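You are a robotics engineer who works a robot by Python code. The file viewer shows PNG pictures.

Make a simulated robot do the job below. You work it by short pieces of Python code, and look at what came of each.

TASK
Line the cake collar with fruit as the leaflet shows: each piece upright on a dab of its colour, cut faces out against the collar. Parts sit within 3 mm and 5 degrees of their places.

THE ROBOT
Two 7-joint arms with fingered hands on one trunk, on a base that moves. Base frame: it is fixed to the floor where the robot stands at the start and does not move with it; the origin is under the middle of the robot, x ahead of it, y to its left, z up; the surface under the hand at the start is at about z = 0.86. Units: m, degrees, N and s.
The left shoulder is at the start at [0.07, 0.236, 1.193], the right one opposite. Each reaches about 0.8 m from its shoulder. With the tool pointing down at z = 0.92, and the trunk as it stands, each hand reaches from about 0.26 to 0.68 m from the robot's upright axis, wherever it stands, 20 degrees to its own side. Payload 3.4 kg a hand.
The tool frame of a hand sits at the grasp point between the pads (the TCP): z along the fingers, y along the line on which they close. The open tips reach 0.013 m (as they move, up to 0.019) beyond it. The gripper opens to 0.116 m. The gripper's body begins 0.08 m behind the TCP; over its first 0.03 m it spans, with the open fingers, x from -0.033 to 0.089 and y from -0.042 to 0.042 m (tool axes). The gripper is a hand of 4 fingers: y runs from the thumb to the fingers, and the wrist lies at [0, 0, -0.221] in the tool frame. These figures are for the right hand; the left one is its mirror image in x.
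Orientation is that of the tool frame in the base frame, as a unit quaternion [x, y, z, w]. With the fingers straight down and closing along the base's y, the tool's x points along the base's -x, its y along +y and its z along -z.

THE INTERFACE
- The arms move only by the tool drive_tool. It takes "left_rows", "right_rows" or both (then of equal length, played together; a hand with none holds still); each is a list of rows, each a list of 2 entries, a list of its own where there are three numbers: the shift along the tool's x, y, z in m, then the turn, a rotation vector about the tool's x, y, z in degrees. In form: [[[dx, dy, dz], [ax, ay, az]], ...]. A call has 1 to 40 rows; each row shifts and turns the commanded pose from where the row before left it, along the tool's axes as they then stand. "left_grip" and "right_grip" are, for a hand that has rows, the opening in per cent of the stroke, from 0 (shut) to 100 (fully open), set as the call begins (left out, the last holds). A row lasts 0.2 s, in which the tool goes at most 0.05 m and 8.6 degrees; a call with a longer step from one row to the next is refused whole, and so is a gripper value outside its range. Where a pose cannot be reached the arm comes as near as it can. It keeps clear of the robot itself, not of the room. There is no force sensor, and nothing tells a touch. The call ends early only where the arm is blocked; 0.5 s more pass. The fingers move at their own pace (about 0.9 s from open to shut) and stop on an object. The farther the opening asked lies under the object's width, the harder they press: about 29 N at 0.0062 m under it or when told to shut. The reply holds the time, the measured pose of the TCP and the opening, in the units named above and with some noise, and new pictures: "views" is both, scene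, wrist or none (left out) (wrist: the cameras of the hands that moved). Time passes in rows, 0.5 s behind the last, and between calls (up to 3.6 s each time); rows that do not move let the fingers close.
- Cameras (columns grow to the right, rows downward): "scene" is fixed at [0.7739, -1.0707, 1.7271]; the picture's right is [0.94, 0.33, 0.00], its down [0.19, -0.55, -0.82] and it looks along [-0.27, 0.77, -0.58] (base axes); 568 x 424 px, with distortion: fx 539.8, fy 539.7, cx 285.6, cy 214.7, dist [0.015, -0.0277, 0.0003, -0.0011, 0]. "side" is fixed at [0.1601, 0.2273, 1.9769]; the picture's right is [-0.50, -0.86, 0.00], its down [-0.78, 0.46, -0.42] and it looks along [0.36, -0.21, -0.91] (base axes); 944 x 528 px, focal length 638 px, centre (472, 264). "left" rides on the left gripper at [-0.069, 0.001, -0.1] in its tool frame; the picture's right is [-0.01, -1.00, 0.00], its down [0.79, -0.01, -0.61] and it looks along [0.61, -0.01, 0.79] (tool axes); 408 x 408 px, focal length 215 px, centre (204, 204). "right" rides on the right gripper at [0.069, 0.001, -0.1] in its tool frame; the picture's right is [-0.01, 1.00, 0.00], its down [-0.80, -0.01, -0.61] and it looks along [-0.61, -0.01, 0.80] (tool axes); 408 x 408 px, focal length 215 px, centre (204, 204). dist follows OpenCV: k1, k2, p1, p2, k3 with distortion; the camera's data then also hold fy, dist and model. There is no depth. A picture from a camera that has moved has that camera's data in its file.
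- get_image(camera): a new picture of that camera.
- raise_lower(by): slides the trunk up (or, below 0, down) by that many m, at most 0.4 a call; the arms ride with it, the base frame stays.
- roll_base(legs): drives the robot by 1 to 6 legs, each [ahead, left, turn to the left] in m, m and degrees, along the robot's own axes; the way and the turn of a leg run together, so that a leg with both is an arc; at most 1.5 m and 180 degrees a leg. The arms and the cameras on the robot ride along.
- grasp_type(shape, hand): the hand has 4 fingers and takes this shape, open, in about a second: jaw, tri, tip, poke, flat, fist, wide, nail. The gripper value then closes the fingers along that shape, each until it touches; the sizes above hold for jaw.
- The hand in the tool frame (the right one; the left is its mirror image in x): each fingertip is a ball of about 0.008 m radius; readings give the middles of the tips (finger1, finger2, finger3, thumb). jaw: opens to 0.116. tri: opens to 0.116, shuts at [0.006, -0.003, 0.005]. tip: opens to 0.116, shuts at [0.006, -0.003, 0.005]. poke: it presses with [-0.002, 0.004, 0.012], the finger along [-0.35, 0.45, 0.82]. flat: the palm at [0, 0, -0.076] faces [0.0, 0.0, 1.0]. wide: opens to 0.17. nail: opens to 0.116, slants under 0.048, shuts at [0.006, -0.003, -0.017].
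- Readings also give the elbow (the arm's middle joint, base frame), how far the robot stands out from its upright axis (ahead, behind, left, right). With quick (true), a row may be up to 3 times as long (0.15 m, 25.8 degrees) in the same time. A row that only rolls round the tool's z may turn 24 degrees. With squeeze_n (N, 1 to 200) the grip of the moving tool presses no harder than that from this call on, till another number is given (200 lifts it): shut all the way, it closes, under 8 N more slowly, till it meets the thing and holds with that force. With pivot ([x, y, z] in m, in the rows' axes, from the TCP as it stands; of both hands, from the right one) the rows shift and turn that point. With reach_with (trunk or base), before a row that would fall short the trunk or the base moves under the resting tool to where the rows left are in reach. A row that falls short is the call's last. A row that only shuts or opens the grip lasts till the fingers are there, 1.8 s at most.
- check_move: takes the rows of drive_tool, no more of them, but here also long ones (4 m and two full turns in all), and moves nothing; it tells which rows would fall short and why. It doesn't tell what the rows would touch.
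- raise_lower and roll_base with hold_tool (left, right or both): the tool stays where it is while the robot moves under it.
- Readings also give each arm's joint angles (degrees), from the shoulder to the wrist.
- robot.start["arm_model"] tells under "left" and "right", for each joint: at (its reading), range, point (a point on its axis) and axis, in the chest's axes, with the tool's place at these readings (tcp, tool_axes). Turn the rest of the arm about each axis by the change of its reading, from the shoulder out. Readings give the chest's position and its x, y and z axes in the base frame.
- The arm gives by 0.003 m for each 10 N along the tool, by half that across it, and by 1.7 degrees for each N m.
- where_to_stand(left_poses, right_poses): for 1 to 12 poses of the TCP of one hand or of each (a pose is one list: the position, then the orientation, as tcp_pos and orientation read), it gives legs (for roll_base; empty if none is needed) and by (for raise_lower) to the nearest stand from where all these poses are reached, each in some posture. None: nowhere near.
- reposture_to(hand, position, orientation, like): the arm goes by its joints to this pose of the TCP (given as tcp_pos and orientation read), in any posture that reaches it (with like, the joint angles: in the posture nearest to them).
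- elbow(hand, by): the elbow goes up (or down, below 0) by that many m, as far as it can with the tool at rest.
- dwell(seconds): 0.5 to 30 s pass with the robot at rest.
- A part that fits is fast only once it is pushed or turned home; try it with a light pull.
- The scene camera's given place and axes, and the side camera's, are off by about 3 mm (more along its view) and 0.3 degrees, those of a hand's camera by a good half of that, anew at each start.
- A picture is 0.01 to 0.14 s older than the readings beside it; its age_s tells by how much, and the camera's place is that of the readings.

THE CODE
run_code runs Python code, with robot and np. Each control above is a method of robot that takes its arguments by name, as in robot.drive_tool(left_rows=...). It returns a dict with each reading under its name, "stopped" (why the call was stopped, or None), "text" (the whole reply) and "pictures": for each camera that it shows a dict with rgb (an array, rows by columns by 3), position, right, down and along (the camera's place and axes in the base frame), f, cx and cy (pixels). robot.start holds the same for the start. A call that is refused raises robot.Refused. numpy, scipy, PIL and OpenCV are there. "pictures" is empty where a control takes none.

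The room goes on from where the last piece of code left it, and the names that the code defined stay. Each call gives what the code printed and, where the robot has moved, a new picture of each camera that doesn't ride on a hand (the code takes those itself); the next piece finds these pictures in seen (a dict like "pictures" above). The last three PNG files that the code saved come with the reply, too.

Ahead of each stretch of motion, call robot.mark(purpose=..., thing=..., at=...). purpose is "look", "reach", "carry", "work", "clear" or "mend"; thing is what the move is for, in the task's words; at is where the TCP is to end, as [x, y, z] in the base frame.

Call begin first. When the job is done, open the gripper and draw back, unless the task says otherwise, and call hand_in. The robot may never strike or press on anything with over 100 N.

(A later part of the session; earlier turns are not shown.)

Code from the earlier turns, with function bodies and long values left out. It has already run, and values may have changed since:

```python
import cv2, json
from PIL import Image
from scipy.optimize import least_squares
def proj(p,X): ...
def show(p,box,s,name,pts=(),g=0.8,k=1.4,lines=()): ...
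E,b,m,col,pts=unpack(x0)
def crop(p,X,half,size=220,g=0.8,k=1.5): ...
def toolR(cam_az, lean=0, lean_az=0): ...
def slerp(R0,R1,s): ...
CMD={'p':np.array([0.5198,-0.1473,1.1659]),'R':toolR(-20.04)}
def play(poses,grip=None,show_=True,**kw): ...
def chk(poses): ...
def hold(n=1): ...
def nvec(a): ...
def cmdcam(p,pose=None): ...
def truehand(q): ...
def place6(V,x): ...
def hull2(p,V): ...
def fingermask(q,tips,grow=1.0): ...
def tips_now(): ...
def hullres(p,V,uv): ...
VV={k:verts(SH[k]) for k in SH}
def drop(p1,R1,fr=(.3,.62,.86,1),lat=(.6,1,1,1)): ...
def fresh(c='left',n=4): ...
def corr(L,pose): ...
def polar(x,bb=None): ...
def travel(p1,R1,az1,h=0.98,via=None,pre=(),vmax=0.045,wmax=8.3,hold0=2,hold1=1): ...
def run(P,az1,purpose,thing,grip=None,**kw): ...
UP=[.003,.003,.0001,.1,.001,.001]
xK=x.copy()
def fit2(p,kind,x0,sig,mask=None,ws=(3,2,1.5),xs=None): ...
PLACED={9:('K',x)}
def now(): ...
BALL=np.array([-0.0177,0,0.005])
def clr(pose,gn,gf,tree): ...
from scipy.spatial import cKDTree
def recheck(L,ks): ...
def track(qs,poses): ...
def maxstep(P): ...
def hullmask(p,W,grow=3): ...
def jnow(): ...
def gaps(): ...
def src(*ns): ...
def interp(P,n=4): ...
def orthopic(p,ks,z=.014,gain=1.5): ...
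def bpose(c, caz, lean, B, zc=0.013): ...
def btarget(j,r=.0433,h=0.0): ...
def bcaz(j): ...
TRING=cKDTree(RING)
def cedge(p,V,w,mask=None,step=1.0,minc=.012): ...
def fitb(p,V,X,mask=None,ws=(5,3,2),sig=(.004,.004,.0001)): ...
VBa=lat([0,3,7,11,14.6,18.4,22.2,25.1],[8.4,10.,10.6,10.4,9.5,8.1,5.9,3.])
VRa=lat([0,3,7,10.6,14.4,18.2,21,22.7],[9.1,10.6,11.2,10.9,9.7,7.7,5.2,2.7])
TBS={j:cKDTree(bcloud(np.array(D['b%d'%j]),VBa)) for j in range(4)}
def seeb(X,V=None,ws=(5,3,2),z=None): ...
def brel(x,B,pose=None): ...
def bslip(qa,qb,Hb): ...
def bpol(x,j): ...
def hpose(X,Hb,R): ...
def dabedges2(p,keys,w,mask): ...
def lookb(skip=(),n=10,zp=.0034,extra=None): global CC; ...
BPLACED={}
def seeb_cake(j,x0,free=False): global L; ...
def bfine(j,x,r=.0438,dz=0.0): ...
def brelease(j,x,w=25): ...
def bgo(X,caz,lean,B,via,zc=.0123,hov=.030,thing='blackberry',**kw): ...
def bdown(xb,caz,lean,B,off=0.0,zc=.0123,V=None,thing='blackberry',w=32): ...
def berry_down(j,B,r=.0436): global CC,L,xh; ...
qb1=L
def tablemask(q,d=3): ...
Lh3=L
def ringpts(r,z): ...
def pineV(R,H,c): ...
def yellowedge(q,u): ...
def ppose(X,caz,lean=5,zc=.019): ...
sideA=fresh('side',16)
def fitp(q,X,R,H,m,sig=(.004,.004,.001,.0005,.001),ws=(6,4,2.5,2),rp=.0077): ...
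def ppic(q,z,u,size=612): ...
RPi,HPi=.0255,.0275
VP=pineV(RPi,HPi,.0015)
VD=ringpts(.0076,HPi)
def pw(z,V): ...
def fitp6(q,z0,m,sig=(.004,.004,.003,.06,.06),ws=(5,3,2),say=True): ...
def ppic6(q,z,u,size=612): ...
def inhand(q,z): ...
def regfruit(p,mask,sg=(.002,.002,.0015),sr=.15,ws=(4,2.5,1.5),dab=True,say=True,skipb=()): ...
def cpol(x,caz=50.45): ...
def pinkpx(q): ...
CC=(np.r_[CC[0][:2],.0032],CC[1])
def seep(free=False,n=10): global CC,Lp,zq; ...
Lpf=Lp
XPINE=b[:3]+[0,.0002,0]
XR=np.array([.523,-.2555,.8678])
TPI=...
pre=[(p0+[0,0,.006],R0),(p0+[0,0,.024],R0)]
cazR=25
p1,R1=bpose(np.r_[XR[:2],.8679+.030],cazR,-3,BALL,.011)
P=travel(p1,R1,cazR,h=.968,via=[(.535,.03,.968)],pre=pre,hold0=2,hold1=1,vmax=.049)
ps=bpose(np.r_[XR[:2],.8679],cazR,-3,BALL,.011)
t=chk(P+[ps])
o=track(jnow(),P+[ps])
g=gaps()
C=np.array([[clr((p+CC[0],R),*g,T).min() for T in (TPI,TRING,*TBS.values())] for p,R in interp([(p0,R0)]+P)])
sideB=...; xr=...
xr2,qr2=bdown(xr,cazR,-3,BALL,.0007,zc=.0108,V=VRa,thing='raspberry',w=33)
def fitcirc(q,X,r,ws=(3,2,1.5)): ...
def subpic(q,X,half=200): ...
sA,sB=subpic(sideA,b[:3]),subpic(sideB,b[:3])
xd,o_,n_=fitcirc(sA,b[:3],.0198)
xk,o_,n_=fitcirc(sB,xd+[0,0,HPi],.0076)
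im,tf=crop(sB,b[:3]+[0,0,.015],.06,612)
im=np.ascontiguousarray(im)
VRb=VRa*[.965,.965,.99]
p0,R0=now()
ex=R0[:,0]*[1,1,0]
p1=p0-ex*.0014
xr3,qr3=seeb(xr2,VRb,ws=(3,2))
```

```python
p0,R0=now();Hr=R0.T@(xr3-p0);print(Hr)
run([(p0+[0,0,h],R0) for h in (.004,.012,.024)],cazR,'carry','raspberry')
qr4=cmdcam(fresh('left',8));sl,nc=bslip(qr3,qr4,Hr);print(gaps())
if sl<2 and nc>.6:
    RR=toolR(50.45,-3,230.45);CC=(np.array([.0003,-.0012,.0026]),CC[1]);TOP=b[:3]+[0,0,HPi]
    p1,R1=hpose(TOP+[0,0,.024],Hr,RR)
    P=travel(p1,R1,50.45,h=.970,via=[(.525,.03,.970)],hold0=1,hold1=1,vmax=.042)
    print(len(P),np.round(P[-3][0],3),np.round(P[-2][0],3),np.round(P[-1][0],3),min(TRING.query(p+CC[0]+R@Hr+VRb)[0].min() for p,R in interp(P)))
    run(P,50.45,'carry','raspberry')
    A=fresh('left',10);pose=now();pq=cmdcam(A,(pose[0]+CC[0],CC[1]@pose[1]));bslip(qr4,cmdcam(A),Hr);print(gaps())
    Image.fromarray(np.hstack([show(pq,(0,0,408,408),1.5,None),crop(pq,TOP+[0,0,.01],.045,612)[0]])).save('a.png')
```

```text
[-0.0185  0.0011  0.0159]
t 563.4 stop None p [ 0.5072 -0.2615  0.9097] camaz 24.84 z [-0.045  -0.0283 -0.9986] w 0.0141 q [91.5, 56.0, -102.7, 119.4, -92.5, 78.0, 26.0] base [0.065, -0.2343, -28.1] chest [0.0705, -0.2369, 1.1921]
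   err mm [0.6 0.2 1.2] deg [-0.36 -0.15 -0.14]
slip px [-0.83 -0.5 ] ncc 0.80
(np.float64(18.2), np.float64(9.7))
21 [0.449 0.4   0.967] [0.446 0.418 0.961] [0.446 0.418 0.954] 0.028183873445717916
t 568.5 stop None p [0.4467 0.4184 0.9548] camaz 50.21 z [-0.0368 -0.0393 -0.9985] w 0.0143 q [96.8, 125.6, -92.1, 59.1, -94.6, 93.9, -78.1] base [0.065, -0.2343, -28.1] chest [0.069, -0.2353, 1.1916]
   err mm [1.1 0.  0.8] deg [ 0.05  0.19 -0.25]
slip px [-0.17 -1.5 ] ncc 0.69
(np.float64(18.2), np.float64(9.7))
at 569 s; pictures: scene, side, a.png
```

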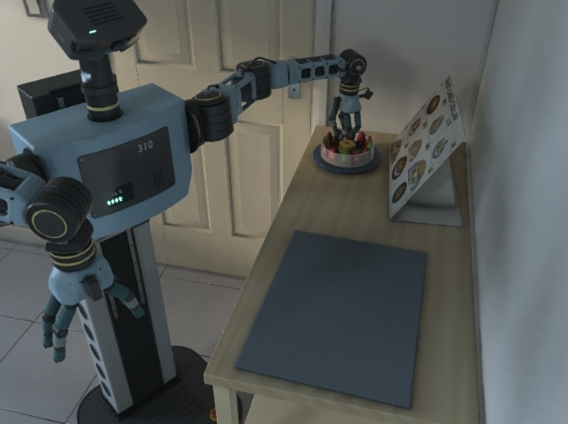

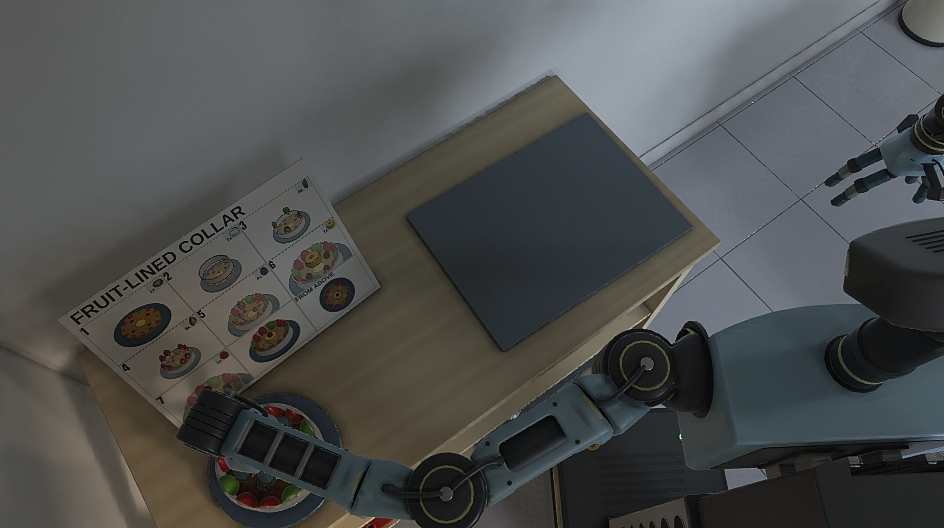

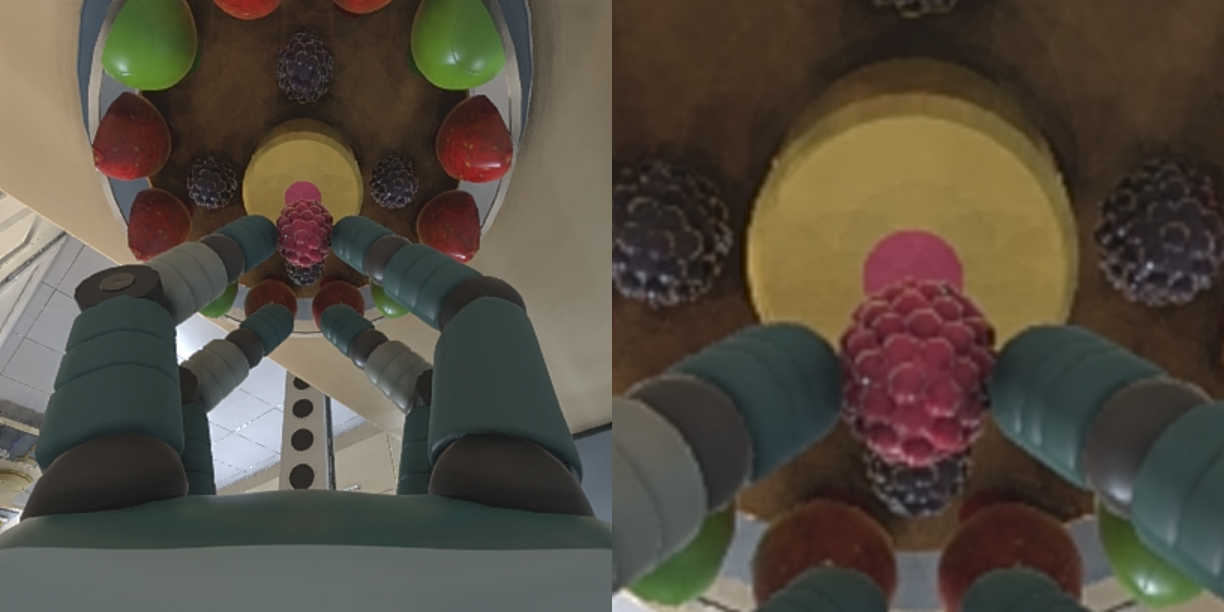

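```python
def rimedge(q,X,r,w,mask):
    # brightness edge of the pineapple's flat top
    return cedge(q,ringpts(r,0)+X,w,mask,minc=.002)
def seer(free=False,n=10,pink=False):
    global Lr,CC,xR,xK
    A=fresh('left',n);pose=now();pq=cmdcam(A,(pose[0]+CC[0],CC[1]@pose[1]));th=truehand(pq);x0=TOP if free else th[0]+th[1]@Hr
    mf=fingermask(pq,tips_now(),1);mr=hullmask(pq,VRb+x0,5);m=mf|mr|hullmask(pq,VP+b[:3],3)
    Lr,ob=regfruit(pq,m,dab=False);CC=corr(Lr,pose);th=truehand(Lr);print('corr',(CC[0]*1000).round(1),'by hand:',cpol(th[0]+th[1]@Hr-[0,0,HPi]),gaps())
    xR,r_,u=fitb(Lr,VRb,TOP if free else th[0]+th[1]@Hr,mf,ws=(3,2,2),sig=(.003,.003,.0001));print('berry by picture:',cpol(xR-[0,0,HPi]),'med %.2f'%r_,len(u))
    m2=mf|hullmask(Lr,VRb+xR,3);x=b[:3].copy()
    for w in (4,2.5,2):
        v=cedge(Lr,VP+x,w,m2);v2=cedge(Lr,VD+x,w,m2) if pink else np.zeros((0,2))
        s=least_squares(lambda y:np.r_[hullres(Lr,VP+x+[y[0],y[1],0],v)-y[2]*1000,2*hullres(Lr,VD+x+[y[0],y[1],0],v2) if pink else [],y[2]*3000],[0,0,0],x_scale=.001,loss='soft_l1',f_scale=.4);x=x+[s.x[0],s.x[1],0]
    xK=x;print('pineapple:',cpol(x),len(v),len(v2),'grow %.2f'%(s.x[2]*1000))
    im,tf=crop(Lr,TOP+[0,0,.005],.04,612);im=np.ascontiguousarray(np.uint8(255*(im/255.)**.75))
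    for V in (VP+x,VD+x,VRb+xR): cv2.polylines(im,[np.int32(tf(hull2(Lr,V)[0]))],True,(0,255,255),1,cv2.LINE_AA)
    for q_ in tf(np.vstack([u,v,v2])): cv2.circle(im,(int(q_[0]),int(q_[1])),1,(0,0,255),-1)
    Image.fromarray(np.hstack([im,show(Lr,(0,0,408,408),1.5,None)])).save('a.png')
seer(pink=True);Lrh=Lr
```

```text
reg shift [ 0.3 -0.9 -1.2] rot [-0.07 -0.06 -0.25] {'o0': (28, -0.04), 'o1': (74, 0.44), 'o2': (141, 0.47), 'o3': (72, 0.58), 'o6': (115, 0.64), 'o7': (144, 0.48), 'o8': (75, 0.24), 'o9': (30, 0.17), 'o10': (52, 0.08), 'o11': (57, -0.16), 'b0': (92, 0.34), 'b2': (81, 0.37), 'b1': (122, 0.27), 'b3': (39, 0.09)} []
corr [ 0.4 -2.1  1.5] by hand: toward cam -0.7  left -0.5  h 22.8  (dx 0.0 dy -0.9) (np.float64(18.2), np.float64(9.7))
berry by picture: toward cam -0.2  left -0.7  h 22.8  (dx 0.4 dy -0.6) med 0.76 88
pineapple: toward cam -0.5  left 0.3  h 0.0  (dx -0.6 dy -0.1) 162 39 grow 1.34
at 569 s; pictures: a.png
```

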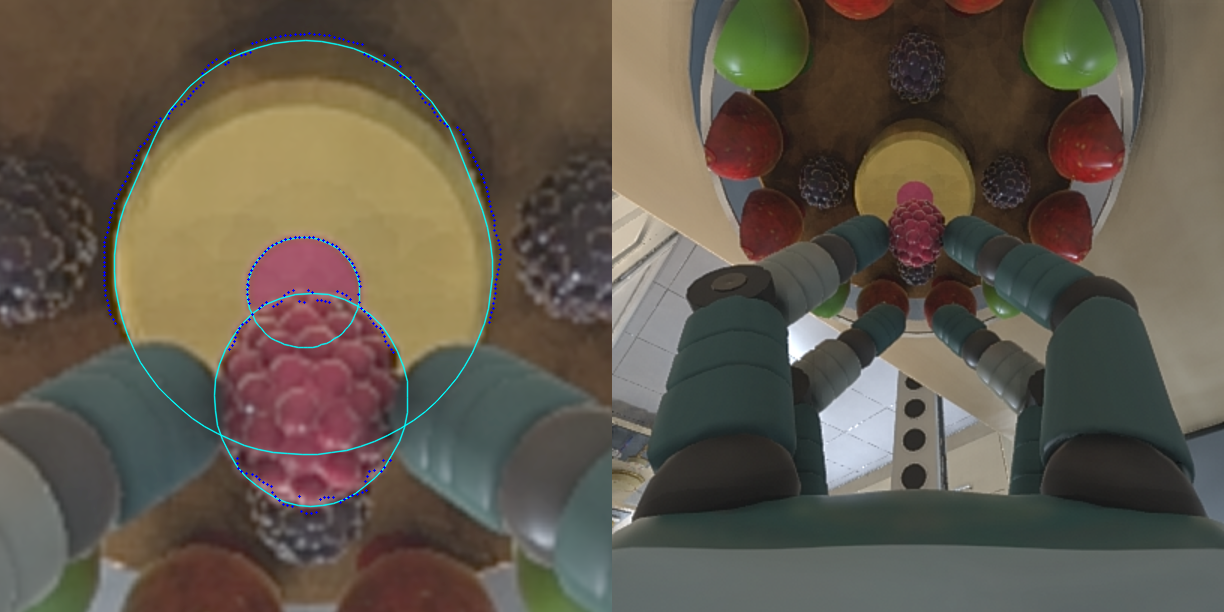

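```python
th=truehand(Lr);Hr2=th[1].T@((xR+th[0]+th[1]@Hr)/2-th[0])
CC=(np.r_[CC[0][:2],.0024],CC[1]);tgt=np.r_[xK[:2]*.7+b[:2]*.3,TOP[2]-.0002]
p1,R1=hpose(tgt,Hr2,RR);ps=(p1+CC[0],CC[1]@R1);print((p1-CMD['p'])*1000,clr(ps,*gaps(),TPI),clr(ps,28,28,TRING),[float(clr(ps,28,28,TBS[j]).min()) for j in range(4)])
run(drop(p1,R1,fr=(.3,.66,.9,1),lat=(.7,1,1,1)),50.45,'carry','raspberry')
Hr=Hr2;seer()
```

```text
[ -0.5941   0.628  -23.9793] [ 2.2  2.3 12.2 12.7] [35.7 35.  16.  14.7] [11.7, 37.6, 13.6, 17.1]
t 569.7 stop None p [0.4452 0.4186 0.9325] camaz 50.31 z [-0.0341 -0.0403 -0.9986] w 0.0143 q [98.6, 125.3, -96.8, 57.9, -93.9, 90.6, -78.7] base [0.065, -0.2343, -28.1] chest [0.0689, -0.2355, 1.1927]
   err mm [ 0.2 -0.4  2.5] deg [-0.    0.04 -0.14]
reg shift [0.2 0.1 0.6] rot [-0.03 -0.1  -0.14] {'o0': (18, -0.05), 'o1': (62, 0.54), 'o2': (153, 0.45), 'o3': (85, 0.74), 'o6': (115, 0.41), 'o7': (169, 0.28), 'o8': (59, 0.35), 'o9': (19, 0.42), 'o10': (39, -0.25), 'o11': (37, -0.2), 'b0': (68, 0.19), 'b2': (60, 0.49), 'b1': (142, 0.28), 'b3': (38, -0.0)} []
corr [ 0.4 -1.9  3. ] by hand: toward cam -0.2  left 0.4  h 0.4  (dx -0.4 dy 0.1) (np.float64(18.2), np.float64(9.7))
berry by picture: toward cam -0.3  left 0.2  h 0.4  (dx -0.3 dy -0.1) med 0.38 89
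pineapple: toward cam -1.2  left 1.1  h 0.0  (dx -1.6 dy -0.2) 201 0 grow 1.10
at 570 s; pictures: scene, side, a.png
```

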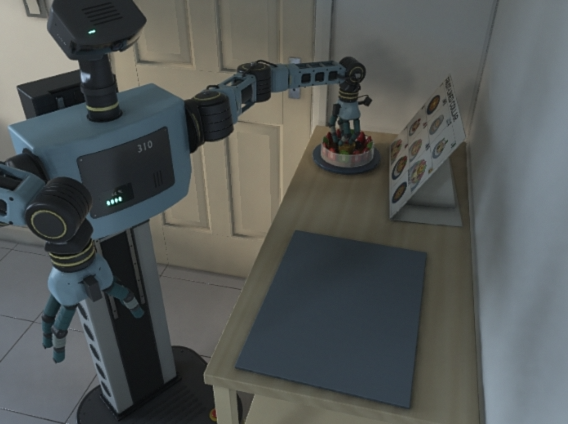

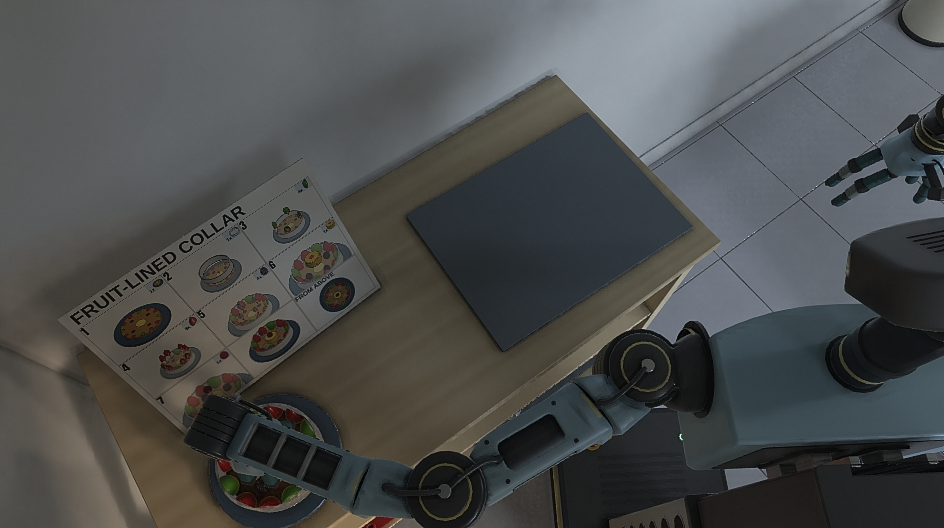

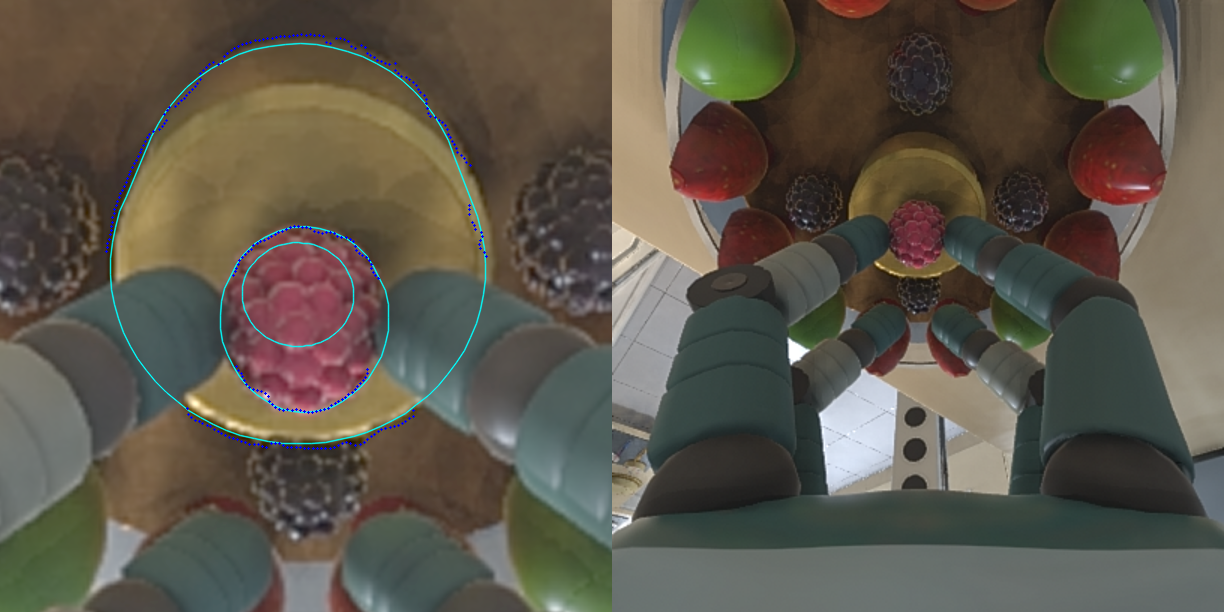

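```python
robot.mark(purpose='clear',thing='raspberry',at=[float(v) for v in CMD['p']]);play(hold(1),grip=32/1.16)
seer(free=True);Lrf=Lr
```

```text
t 571.0 stop None p [0.4466 0.4195 0.9306] camaz 50.42 z [-0.034  -0.0403 -0.9986] w 0.0328 q [98.7, 125.3, -96.9, 57.8, -93.9, 90.5, -78.8] base [0.065, -0.2343, -28.1] chest [0.0693, -0.2337, 1.1919]
   err mm [1.6 0.5 0.6] deg [ 0.    0.04 -0.04]
reg shift [ 0.3  0.6 -1.6] rot [-0.03 -0.05 -0.02] {'o0': (18, 0.31), 'o1': (53, 0.49), 'o2': (165, 0.48), 'o3': (71, 0.71), 'o6': (126, 0.52), 'o7': (167, 0.22), 'o8': (57, 0.37), 'o10': (75, -0.15), 'o11': (69, -0.07), 'b0': (64, 0.23), 'b2': (50, 0.24), 'b1': (147, 0.51), 'b3': (65, 0.36)} []
corr [ 0.6 -1.3  1.4] by hand: toward cam 0.4  left 0.7  h -1.2  (dx -0.3 dy 0.7) (np.float64(33.7), np.float64(30.9))
berry by picture: toward cam -0.2  left 0.7  h -0.0  (dx -0.7 dy 0.2) med 0.30 136
pineapple: toward cam -1.1  left 0.9  h 0.0  (dx -1.4 dy -0.2) 202 0 grow 1.36
at 571 s; pictures: scene, side, a.png
```

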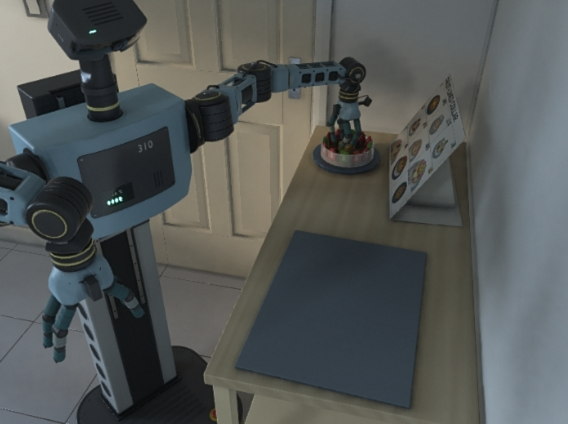

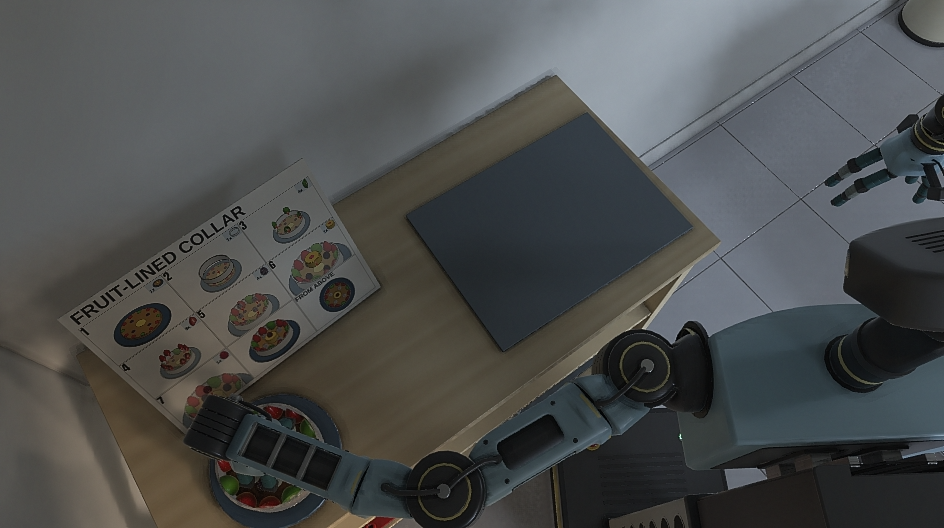

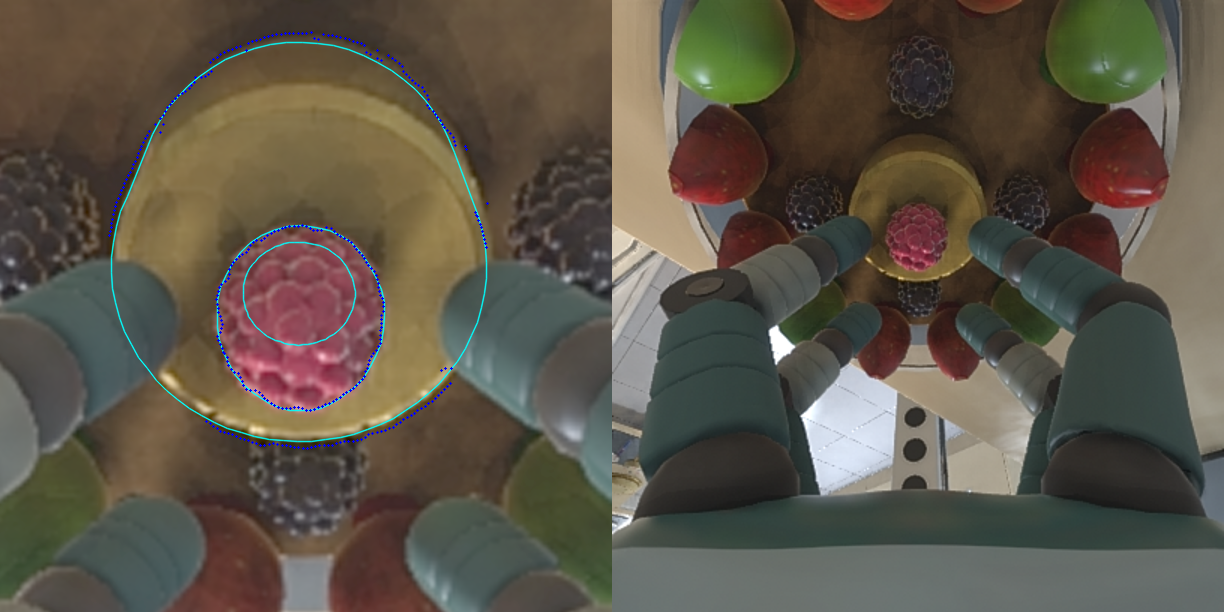

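```python
p0,R0=now()
run([(p0+[0,0,h],R0) for h in (.006,.022,.05,.075,.085)],50.45,'clear','raspberry')
A=fresh('left',16);pose=now();pq=cmdcam(A,(pose[0]+CC[0],CC[1]@pose[1]))
mf=fingermask(pq,tips_now(),1);Lf,ob=regfruit(pq,mf|hullmask(pq,VP+b[:3],3)|hullmask(pq,VRb+TOP,3),dab=False)
im,tf=crop(Lf,b[:3]+[0,0,.02],.115,1000);im=np.ascontiguousarray(np.uint8(255*(im/255.)**.8));Image.fromarray(im).save('a.png')
for V in [place6(VV[kd],x) for kd,x in PLACED.values()]+[VBa+btarget(j,.04375) for j in range(4)]+[VP+b[:3],VRb+TOP]: cv2.polylines(im,[np.int32(tf(hull2(Lf,V)[0]))],True,(0,255,255),1,cv2.LINE_AA)
Image.fromarray(im).save('b.png')
```

```text
t 572.5 stop None p [0.4474 0.4203 1.0153] camaz 50.42 z [-0.034  -0.0403 -0.9986] w 0.0318 q [90.0, 123.9, -80.2, 56.9, -94.9, 101.2, -79.0] base [0.065, -0.2343, -28.1] chest [0.0692, -0.2338, 1.1918]
   err mm [2.4 1.3 0.3] deg [ 0.    0.04 -0.04]
reg shift [ 0.9  1.  -0.9] rot [0.02 0.14 0.  ] {'o1': (84, 0.25), 'o2': (100, 0.51), 'o3': (76, 0.44), 'o6': (115, 0.62), 'o7': (100, 0.28), 'o8': (85, -0.08), 'o10': (68, 0.03), 'o11': (72, 0.01), 'b0': (66, 0.28), 'b2': (70, 0.52), 'b1': (94, 0.08), 'b3': (55, -0.07)} []
at 572 s; pictures: scene, side, a.png, b.png
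```

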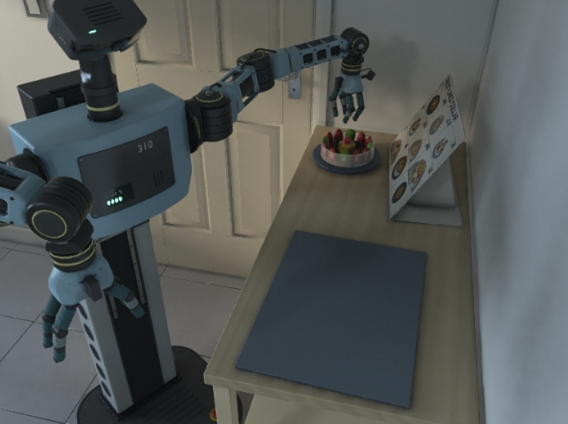

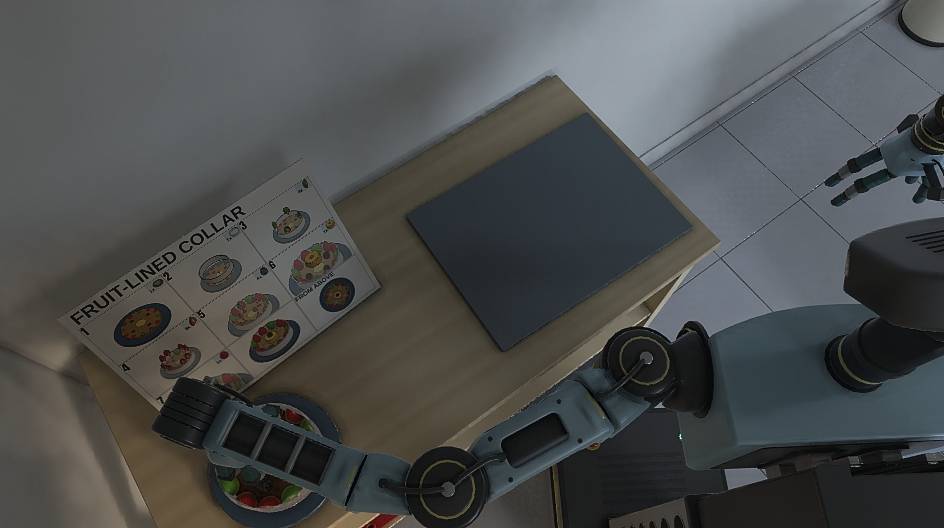

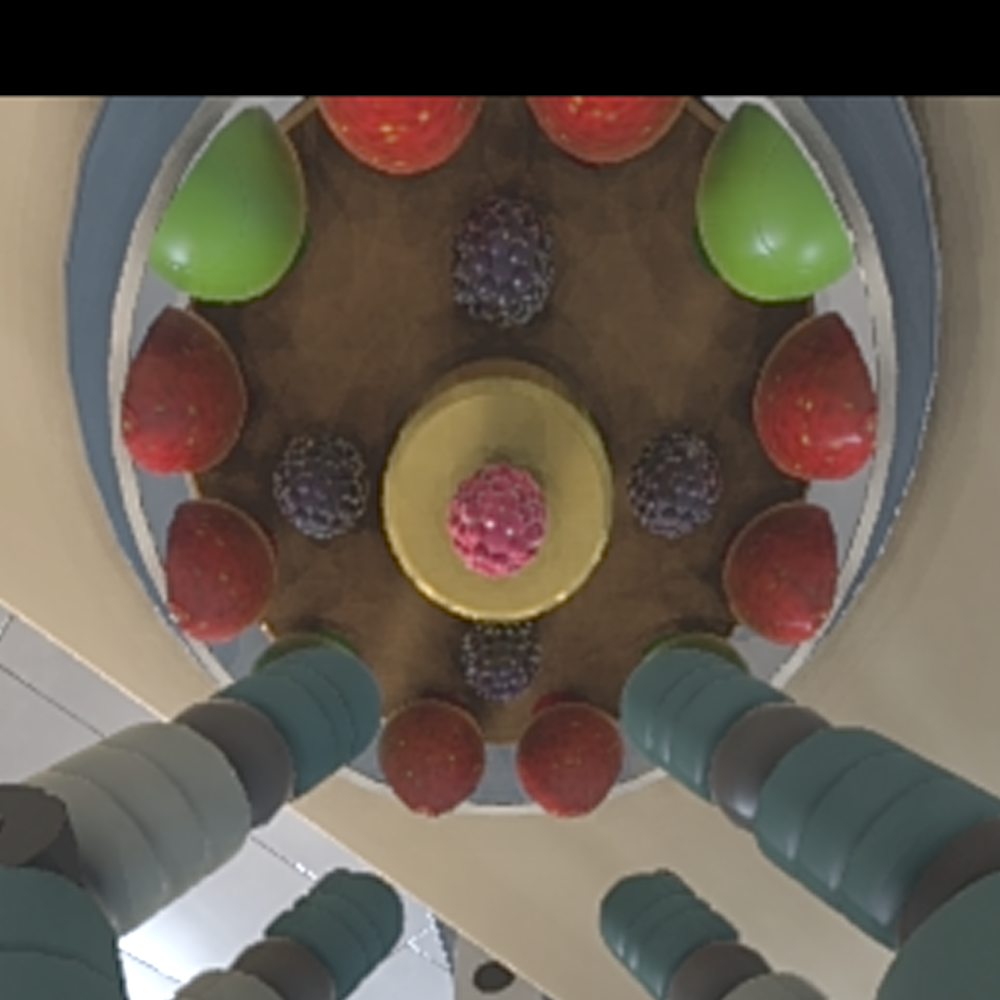

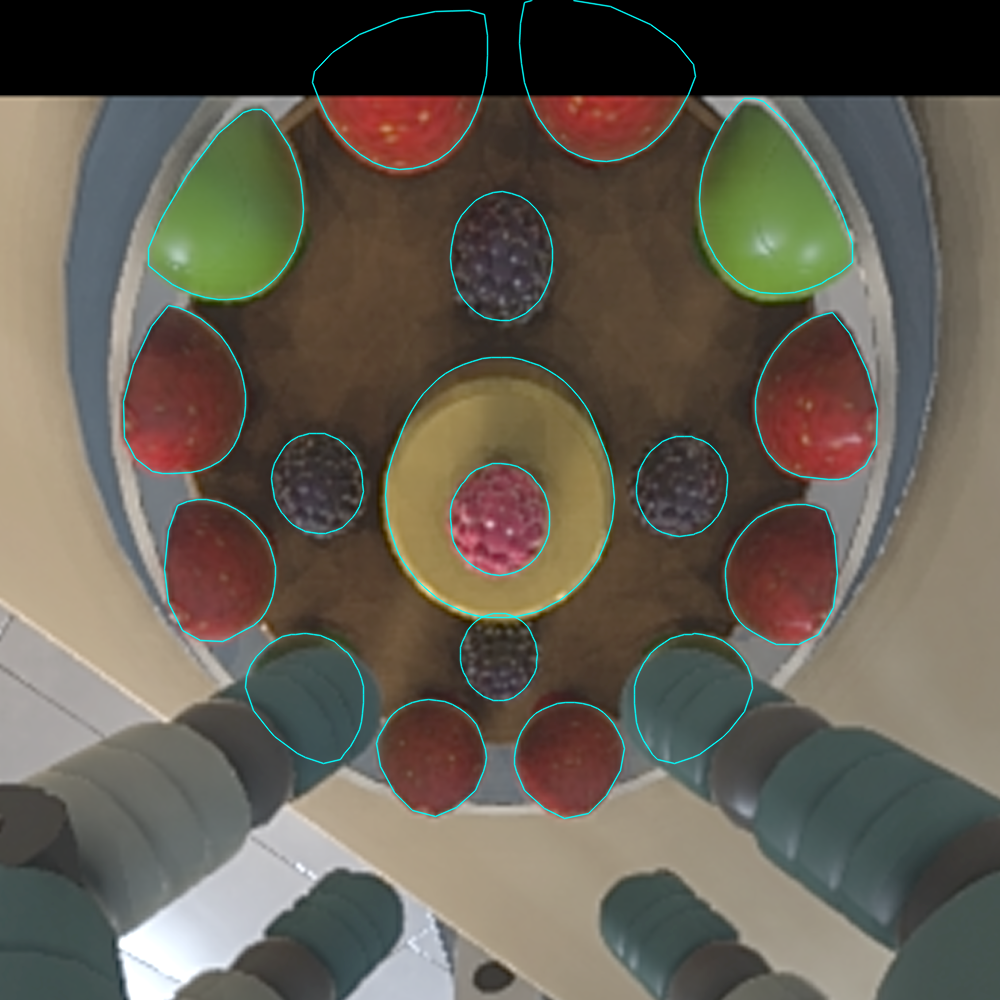

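```python
mm=mf
for j in range(4):
    x,r_,u=fitb(Lf,VBa,BPLACED[j],mf|hullmask(Lf,VP+b[:3],2),ws=(3,2,2),sig=(.003,.003,.0001));print(bpol(x,j),'med %.2f'%r_,len(u))
x,r_,u=fitb(Lf,VRb,TOP,mf,ws=(3,2,2),sig=(.003,.003,.0001));print('raspberry',cpol(x-[0,0,HPi]),'med %.2f'%r_,len(u))
print('last picture');recheck(Lf,range(12))
print('stored');
for k in range(12): print(PLACED[k][0],polar(PLACED[k][1]))
tn=tips_now
print('with the pineapple (other view)')
for k in (2,3,4,5,6,7):
    kind,xp=PLACED[k];xx,rms,uv=fit2(Lpf,kind,xp,UP,None,ws=(2.5,1.5));print('  ',kind,polar(xx),'rms %.2f n %d'%(rms,len(uv)))
```

```text
b0 r 41.9 t 0.0 h -0.0 med 0.38 70
b1 r 42.9 t -0.5 h 0.0 med 0.46 95
b2 r 42.7 t 0.7 h 0.0 med 0.61 70
b3 r 43.5 t 0.3 h -0.0 med 0.50 51
raspberry toward cam -0.3  left 0.5  h -0.0  (dx -0.6 dy 0.1) med 0.28 87
last picture
  check K o0 r 75.8 t 1.3 h -0.0 dyaw -0.0 tilt out -0.0 side 0.0 rms 0.19 n 12
  check S o1 r 76.3 t 0.3 h 0.0 dyaw -2.4 tilt out 0.0 side -0.0 rms 0.19 n 89
  check S o2 r 76.1 t -0.2 h 0.0 dyaw -3.4 tilt out 0.0 side -0.0 rms 0.21 n 99
  check K o3 r 77.3 t -0.1 h 0.0 dyaw -2.8 tilt out 0.0 side -0.0 rms 0.25 n 113
  check K o6 r 76.8 t 0.9 h 0.0 dyaw 2.4 tilt out 0.0 side 0.0 rms 0.19 n 109
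  check S o7 r 76.3 t 0.0 h 0.0 dyaw 1.4 tilt out 0.0 side 0.0 rms 0.34 n 99
  check S o8 r 76.0 t -0.5 h -0.0 dyaw -3.3 tilt out -0.0 side 0.0 rms 0.21 n 86
  check K o9 r 75.0 t 0.8 h -0.0 dyaw 0.8 tilt out -0.0 side 0.0 rms 0.33 n 8
  check S o10 r 76.7 t -0.2 h 0.0 dyaw -1.3 tilt out 0.0 side -0.0 rms 0.11 n 68
  check S o11 r 77.6 t 1.7 h -0.0 dyaw 2.7 tilt out 0.0 side -0.0 rms 0.11 n 72
stored
K o0 r 75.9 t 0.6 h 0.0 dyaw 0.0 tilt out 0.0 side 0.0
S o1 r 76.8 t -0.0 h 0.0 dyaw -0.5 tilt out 0.0 side 0.0
S o2 r 76.5 t -0.2 h 0.0 dyaw 0.0 tilt out 0.0 side 0.0
K o3 r 78.3 t 0.5 h 0.0 dyaw -0.7 tilt out 0.0 side 0.0
S o4 r 77.8 t 0.8 h 0.0 dyaw -1.0 tilt out 0.0 side 0.0
S o5 r 76.3 t -0.7 h 0.0 dyaw 0.7 tilt out 0.0 side 0.0
K o6 r 77.3 t 1.0 h 0.0 dyaw -0.8 tilt out 0.0 side 0.0
S o7 r 76.3 t 0.0 h 0.0 dyaw 0.8 tilt out 0.0 side 0.0
S o8 r 76.1 t 0.2 h 0.0 dyaw -0.8 tilt out 0.0 side 0.0
K o9 r 76.2 t -0.0 h 0.0 dyaw 0.6 tilt out 0.0 side 0.0
S o10 r 76.8 t -0.1 h 0.0 dyaw -1.6 tilt out -0.0 side -0.0
S o11 r 77.5 t 1.2 h -0.0 dyaw 0.0 tilt out 0.0 side -0.0
with the pineapple (other view)
   S o2 r 76.4 t 0.1 h 0.0 dyaw -2.3 tilt out 0.0 side 0.0 rms 0.21 n 143
   K o3 r 77.4 t 0.1 h 0.0 dyaw -4.5 tilt out 0.0 side -0.0 rms 0.26 n 174
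   S o4 r 77.7 t 0.9 h 0.0 dyaw 3.2 tilt out 0.0 side 0.0 rms 0.20 n 137
   S o5 r 75.9 t -0.8 h 0.1 dyaw -1.7 tilt out 0.0 side -0.0 rms 0.28 n 155
   K o6 r 77.3 t 0.9 h 0.1 dyaw 1.9 tilt out 0.0 side 0.0 rms 0.38 n 173
   S o7 r 76.5 t -0.6 h 0.0 dyaw 0.1 tilt out 0.0 side -0.0 rms 0.19 n 140
at 572 s; pictures: none, as the robot has not moved
```

```python
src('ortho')
print([(n,(q['position'][:2]-b[:2]).round(3),q['position'][2].round(3)) for n,q in (('Lf',Lf),('Lpf',Lpf),('Lrh',Lrh),('Lh3',Lh3),('qb1',qb1),('Lrf',Lrf))])
Image.fromarray(np.vstack([orthopic(q,[3,6,4],z=.02) for q in (Lf,Lpf,qb1)])).save('a.png')
for n,q in (('Lf',Lf),('Lpf',Lpf),('Lrh',Lrh),('Lh3',Lh3),('qb1',qb1),('Lrf',Lrf)):
    for k in (3,6):
        kind,xp=PLACED[k];xx,rms,uv=fit2(q,kind,xp,UP,None,ws=(3,2,1.5));print(n,polar(xx),'rms %.2f n %d'%(rms,len(uv)))
```

```text
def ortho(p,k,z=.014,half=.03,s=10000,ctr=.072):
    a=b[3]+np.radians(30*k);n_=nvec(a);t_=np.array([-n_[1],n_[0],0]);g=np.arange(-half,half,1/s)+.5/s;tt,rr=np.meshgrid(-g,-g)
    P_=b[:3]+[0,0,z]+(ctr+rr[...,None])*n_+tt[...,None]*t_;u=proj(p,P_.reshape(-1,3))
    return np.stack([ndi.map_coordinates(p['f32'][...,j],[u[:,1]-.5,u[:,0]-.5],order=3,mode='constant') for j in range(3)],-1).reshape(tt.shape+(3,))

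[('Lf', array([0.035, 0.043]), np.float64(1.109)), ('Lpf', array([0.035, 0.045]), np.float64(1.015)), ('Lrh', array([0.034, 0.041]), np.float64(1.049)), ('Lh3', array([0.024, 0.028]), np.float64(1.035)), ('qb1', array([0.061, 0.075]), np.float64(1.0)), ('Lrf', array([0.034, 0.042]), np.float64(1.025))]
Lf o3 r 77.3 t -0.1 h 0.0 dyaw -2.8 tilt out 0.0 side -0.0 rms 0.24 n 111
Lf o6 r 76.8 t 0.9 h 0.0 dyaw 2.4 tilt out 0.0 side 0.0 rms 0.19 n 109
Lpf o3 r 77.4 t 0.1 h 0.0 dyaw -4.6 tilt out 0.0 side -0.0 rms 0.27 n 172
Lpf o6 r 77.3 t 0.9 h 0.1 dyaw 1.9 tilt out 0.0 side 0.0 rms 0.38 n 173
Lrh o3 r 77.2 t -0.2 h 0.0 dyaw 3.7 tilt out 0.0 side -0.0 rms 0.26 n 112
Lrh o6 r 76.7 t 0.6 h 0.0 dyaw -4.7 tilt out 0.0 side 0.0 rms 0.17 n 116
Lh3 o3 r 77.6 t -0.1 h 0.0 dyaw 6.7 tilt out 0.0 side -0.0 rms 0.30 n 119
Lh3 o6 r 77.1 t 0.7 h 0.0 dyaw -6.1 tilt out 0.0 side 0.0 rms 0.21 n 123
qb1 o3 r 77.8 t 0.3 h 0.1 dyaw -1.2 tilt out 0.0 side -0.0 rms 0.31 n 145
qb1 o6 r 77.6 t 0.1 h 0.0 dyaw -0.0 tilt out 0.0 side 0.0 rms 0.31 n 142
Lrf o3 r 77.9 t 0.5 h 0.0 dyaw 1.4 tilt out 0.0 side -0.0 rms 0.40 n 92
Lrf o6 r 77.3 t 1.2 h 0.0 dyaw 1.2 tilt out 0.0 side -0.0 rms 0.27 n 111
at 572 s; pictures: a.png
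```

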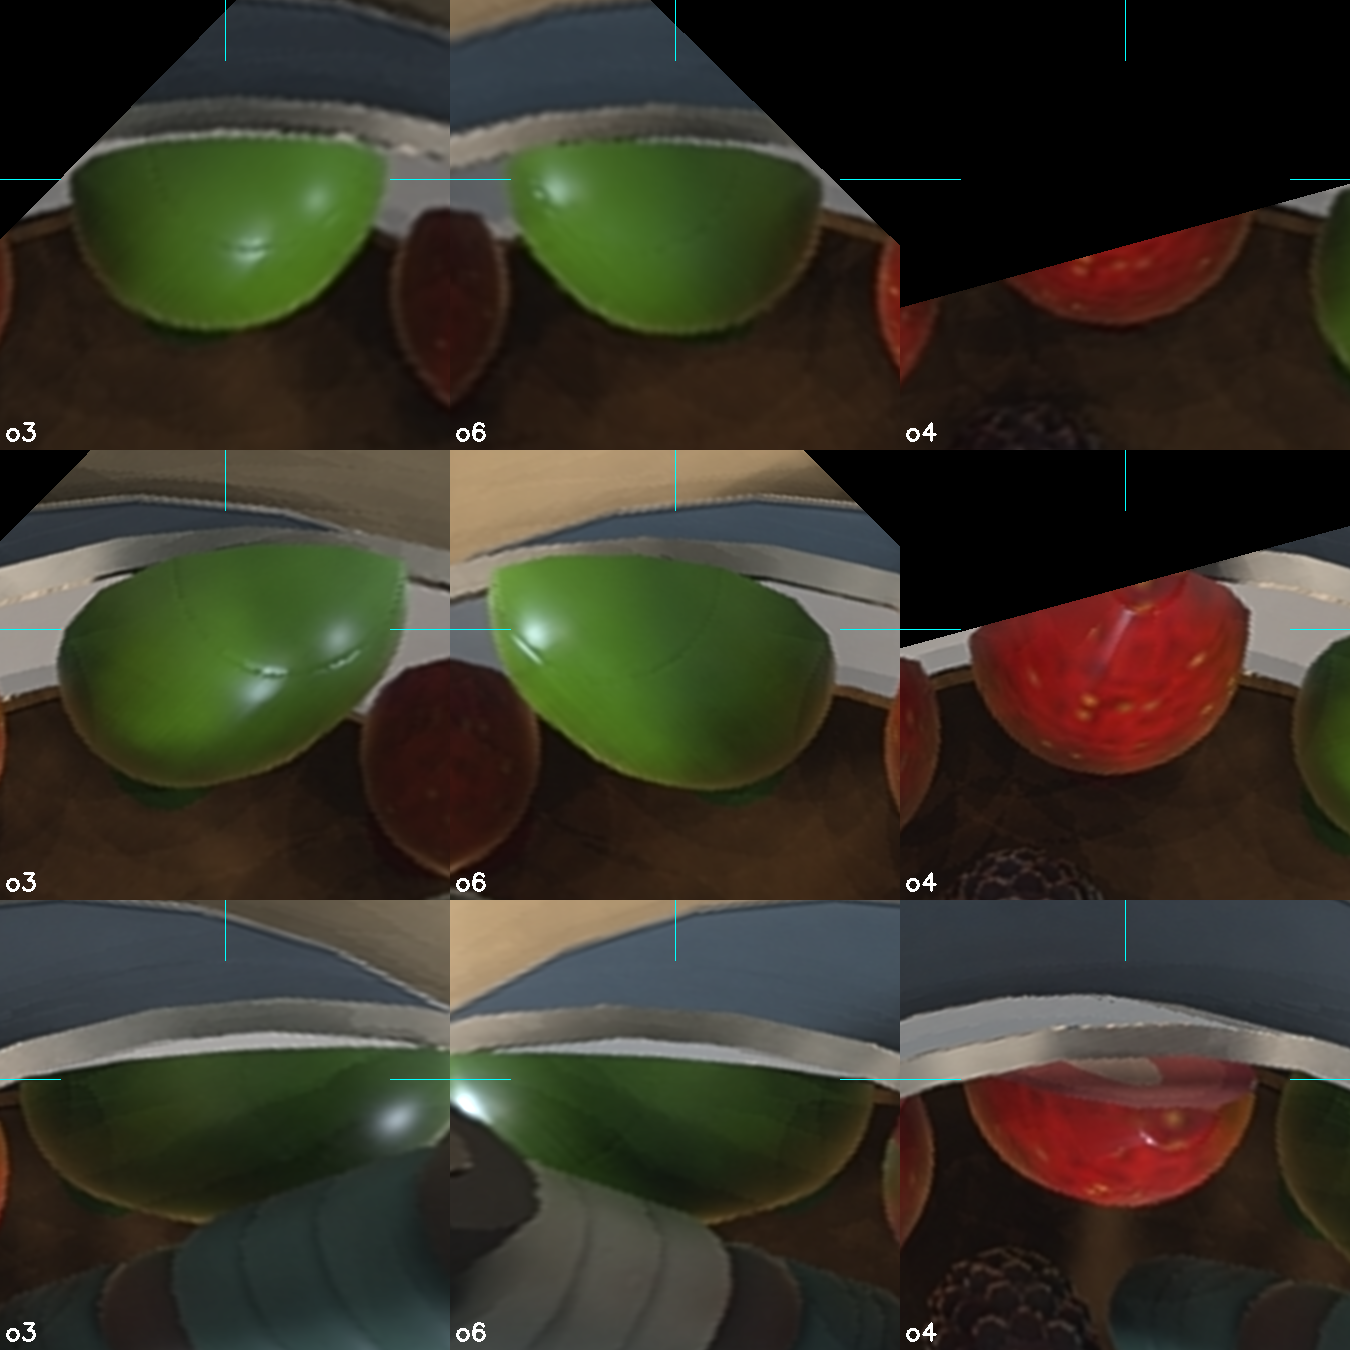

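```python
p0,R0=now();p1=np.array([.50,.03,1.045]);R1=toolR(20,0,0)
s=np.linspace(0,1,13)[1:];s=s*s*(3-2*s)*.7+.3*s
P=[(p0+(p1-p0)*np.array([k,k,min(1,2.5*k)]),slerp(R0,R1,k)) for k in s];print(maxstep([(p0,R0)]+P) if callable(maxstep) else '')
run(P,20,'clear','cake',grip=116)
sideC=fresh('side',16);sceneC=fresh('scene',16)
im,tf=crop(sideC,b[:3]+[0,0,.012],.125,700);im2,_=crop(sceneC,b[:3]+[0,0,.012],.125,700)
Image.fromarray(np.hstack([im,im2])).save('a.png')
sC=subpic(sideC,b[:3]);d=xd-b[:3];im,tf=crop(sC,b[:3]+[0,0,.012],.105,900);im=np.ascontiguousarray(im)
for V in [place6(VV[kd],np.r_[b[:3]+.077*nvec(b[3]+np.radians(30*k)),b[3]+np.radians(30*k),0,0]) for k,(kd,x) in PLACED.items()]+[VBa+btarget(j,.04375) for j in range(4)]+[VP+b[:3],VRb+TOP]: cv2.polylines(im,[np.int32(tf(hull2(sC,V+d)[0]))],True,(0,255,255),1,cv2.LINE_AA)
Image.fromarray(im).save('b.png')
```

```text
(np.float64(0.04388751251019251), np.float64(3.4170323879962132))
t 575.3 stop None p [0.501  0.0302 1.0459] camaz 20.15 z [ 0.  0. -1.] w 0.1155 q [85.5, 119.6, -70.9, 133.4, -77.9, 99.4, -26.7] base [0.065, -0.2343, -28.1] chest [0.07, -0.2358, 1.1944]
   err mm [1.  0.2 0.9] deg [-0.    0.    0.15]
at 575 s; pictures: scene, side, a.png, b.png
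```

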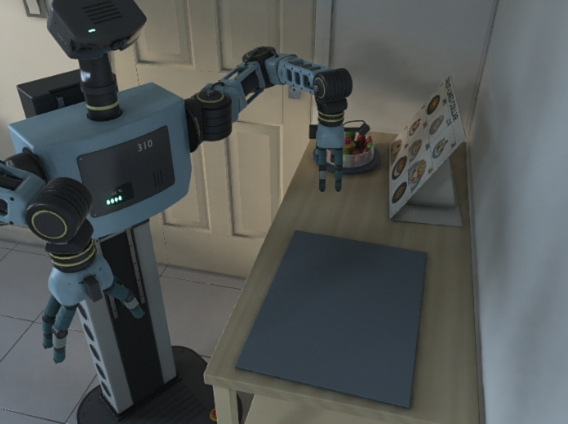

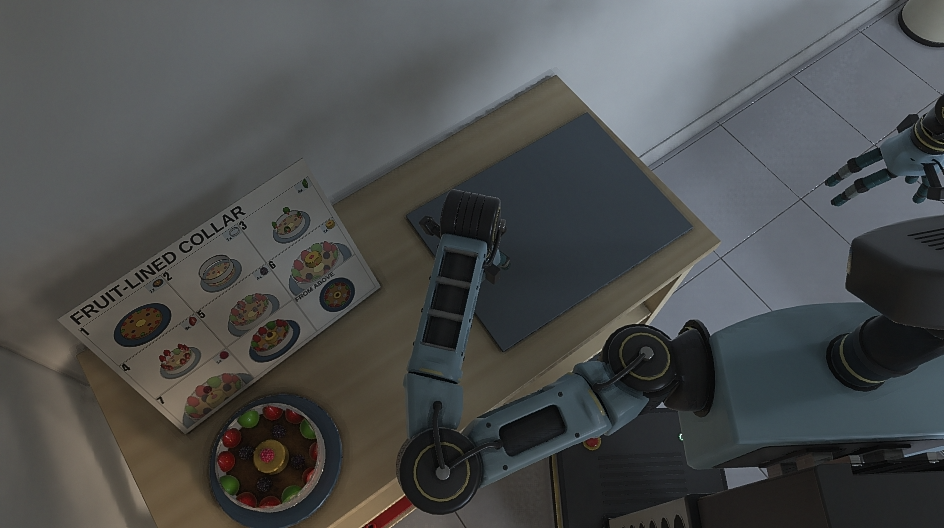

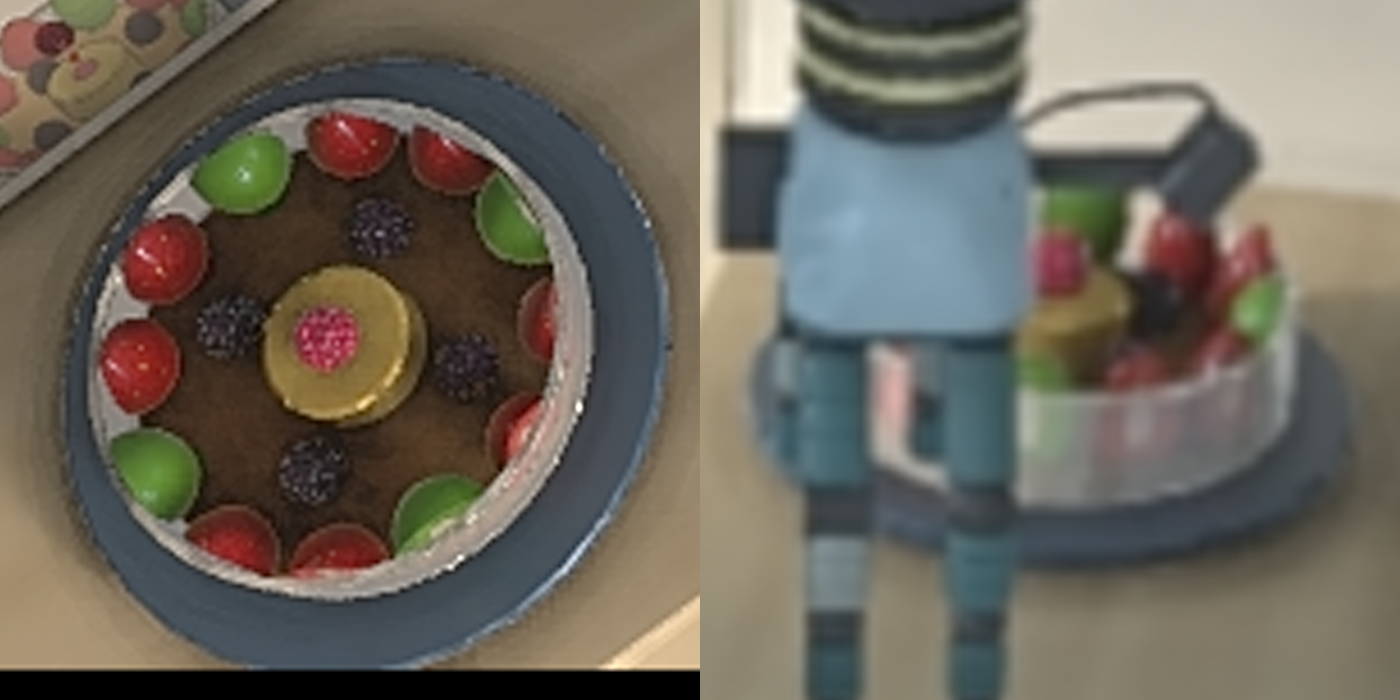

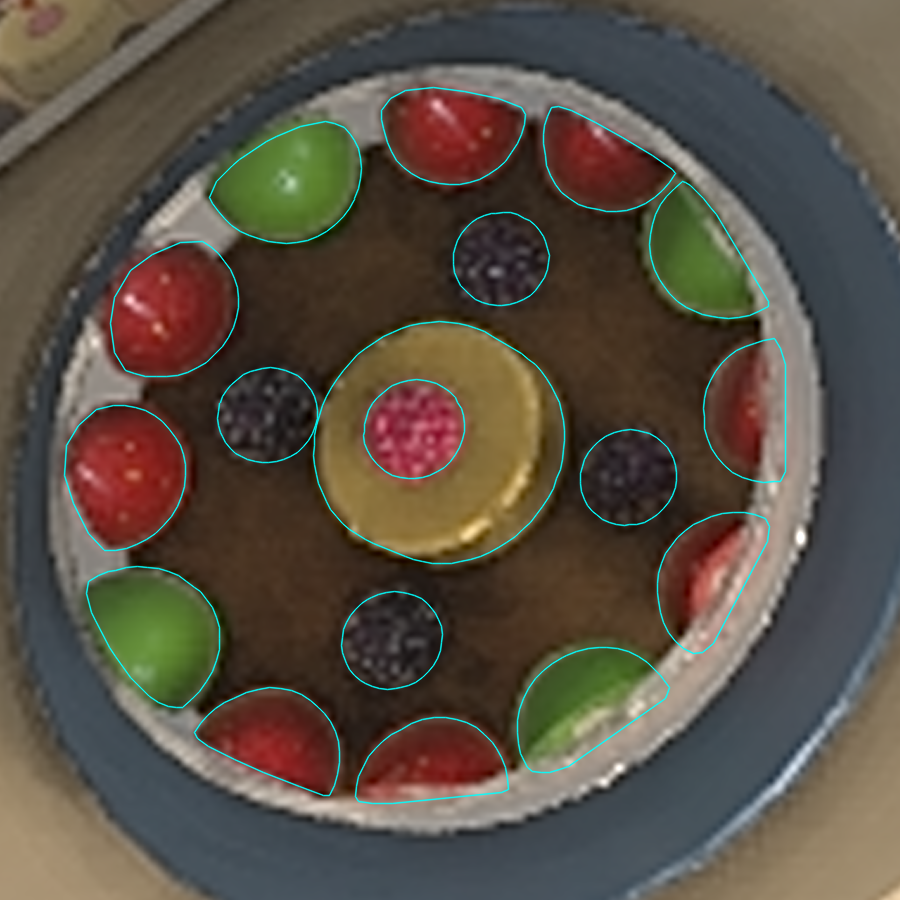

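Request:
hand_in()

```text
Handed in.
```

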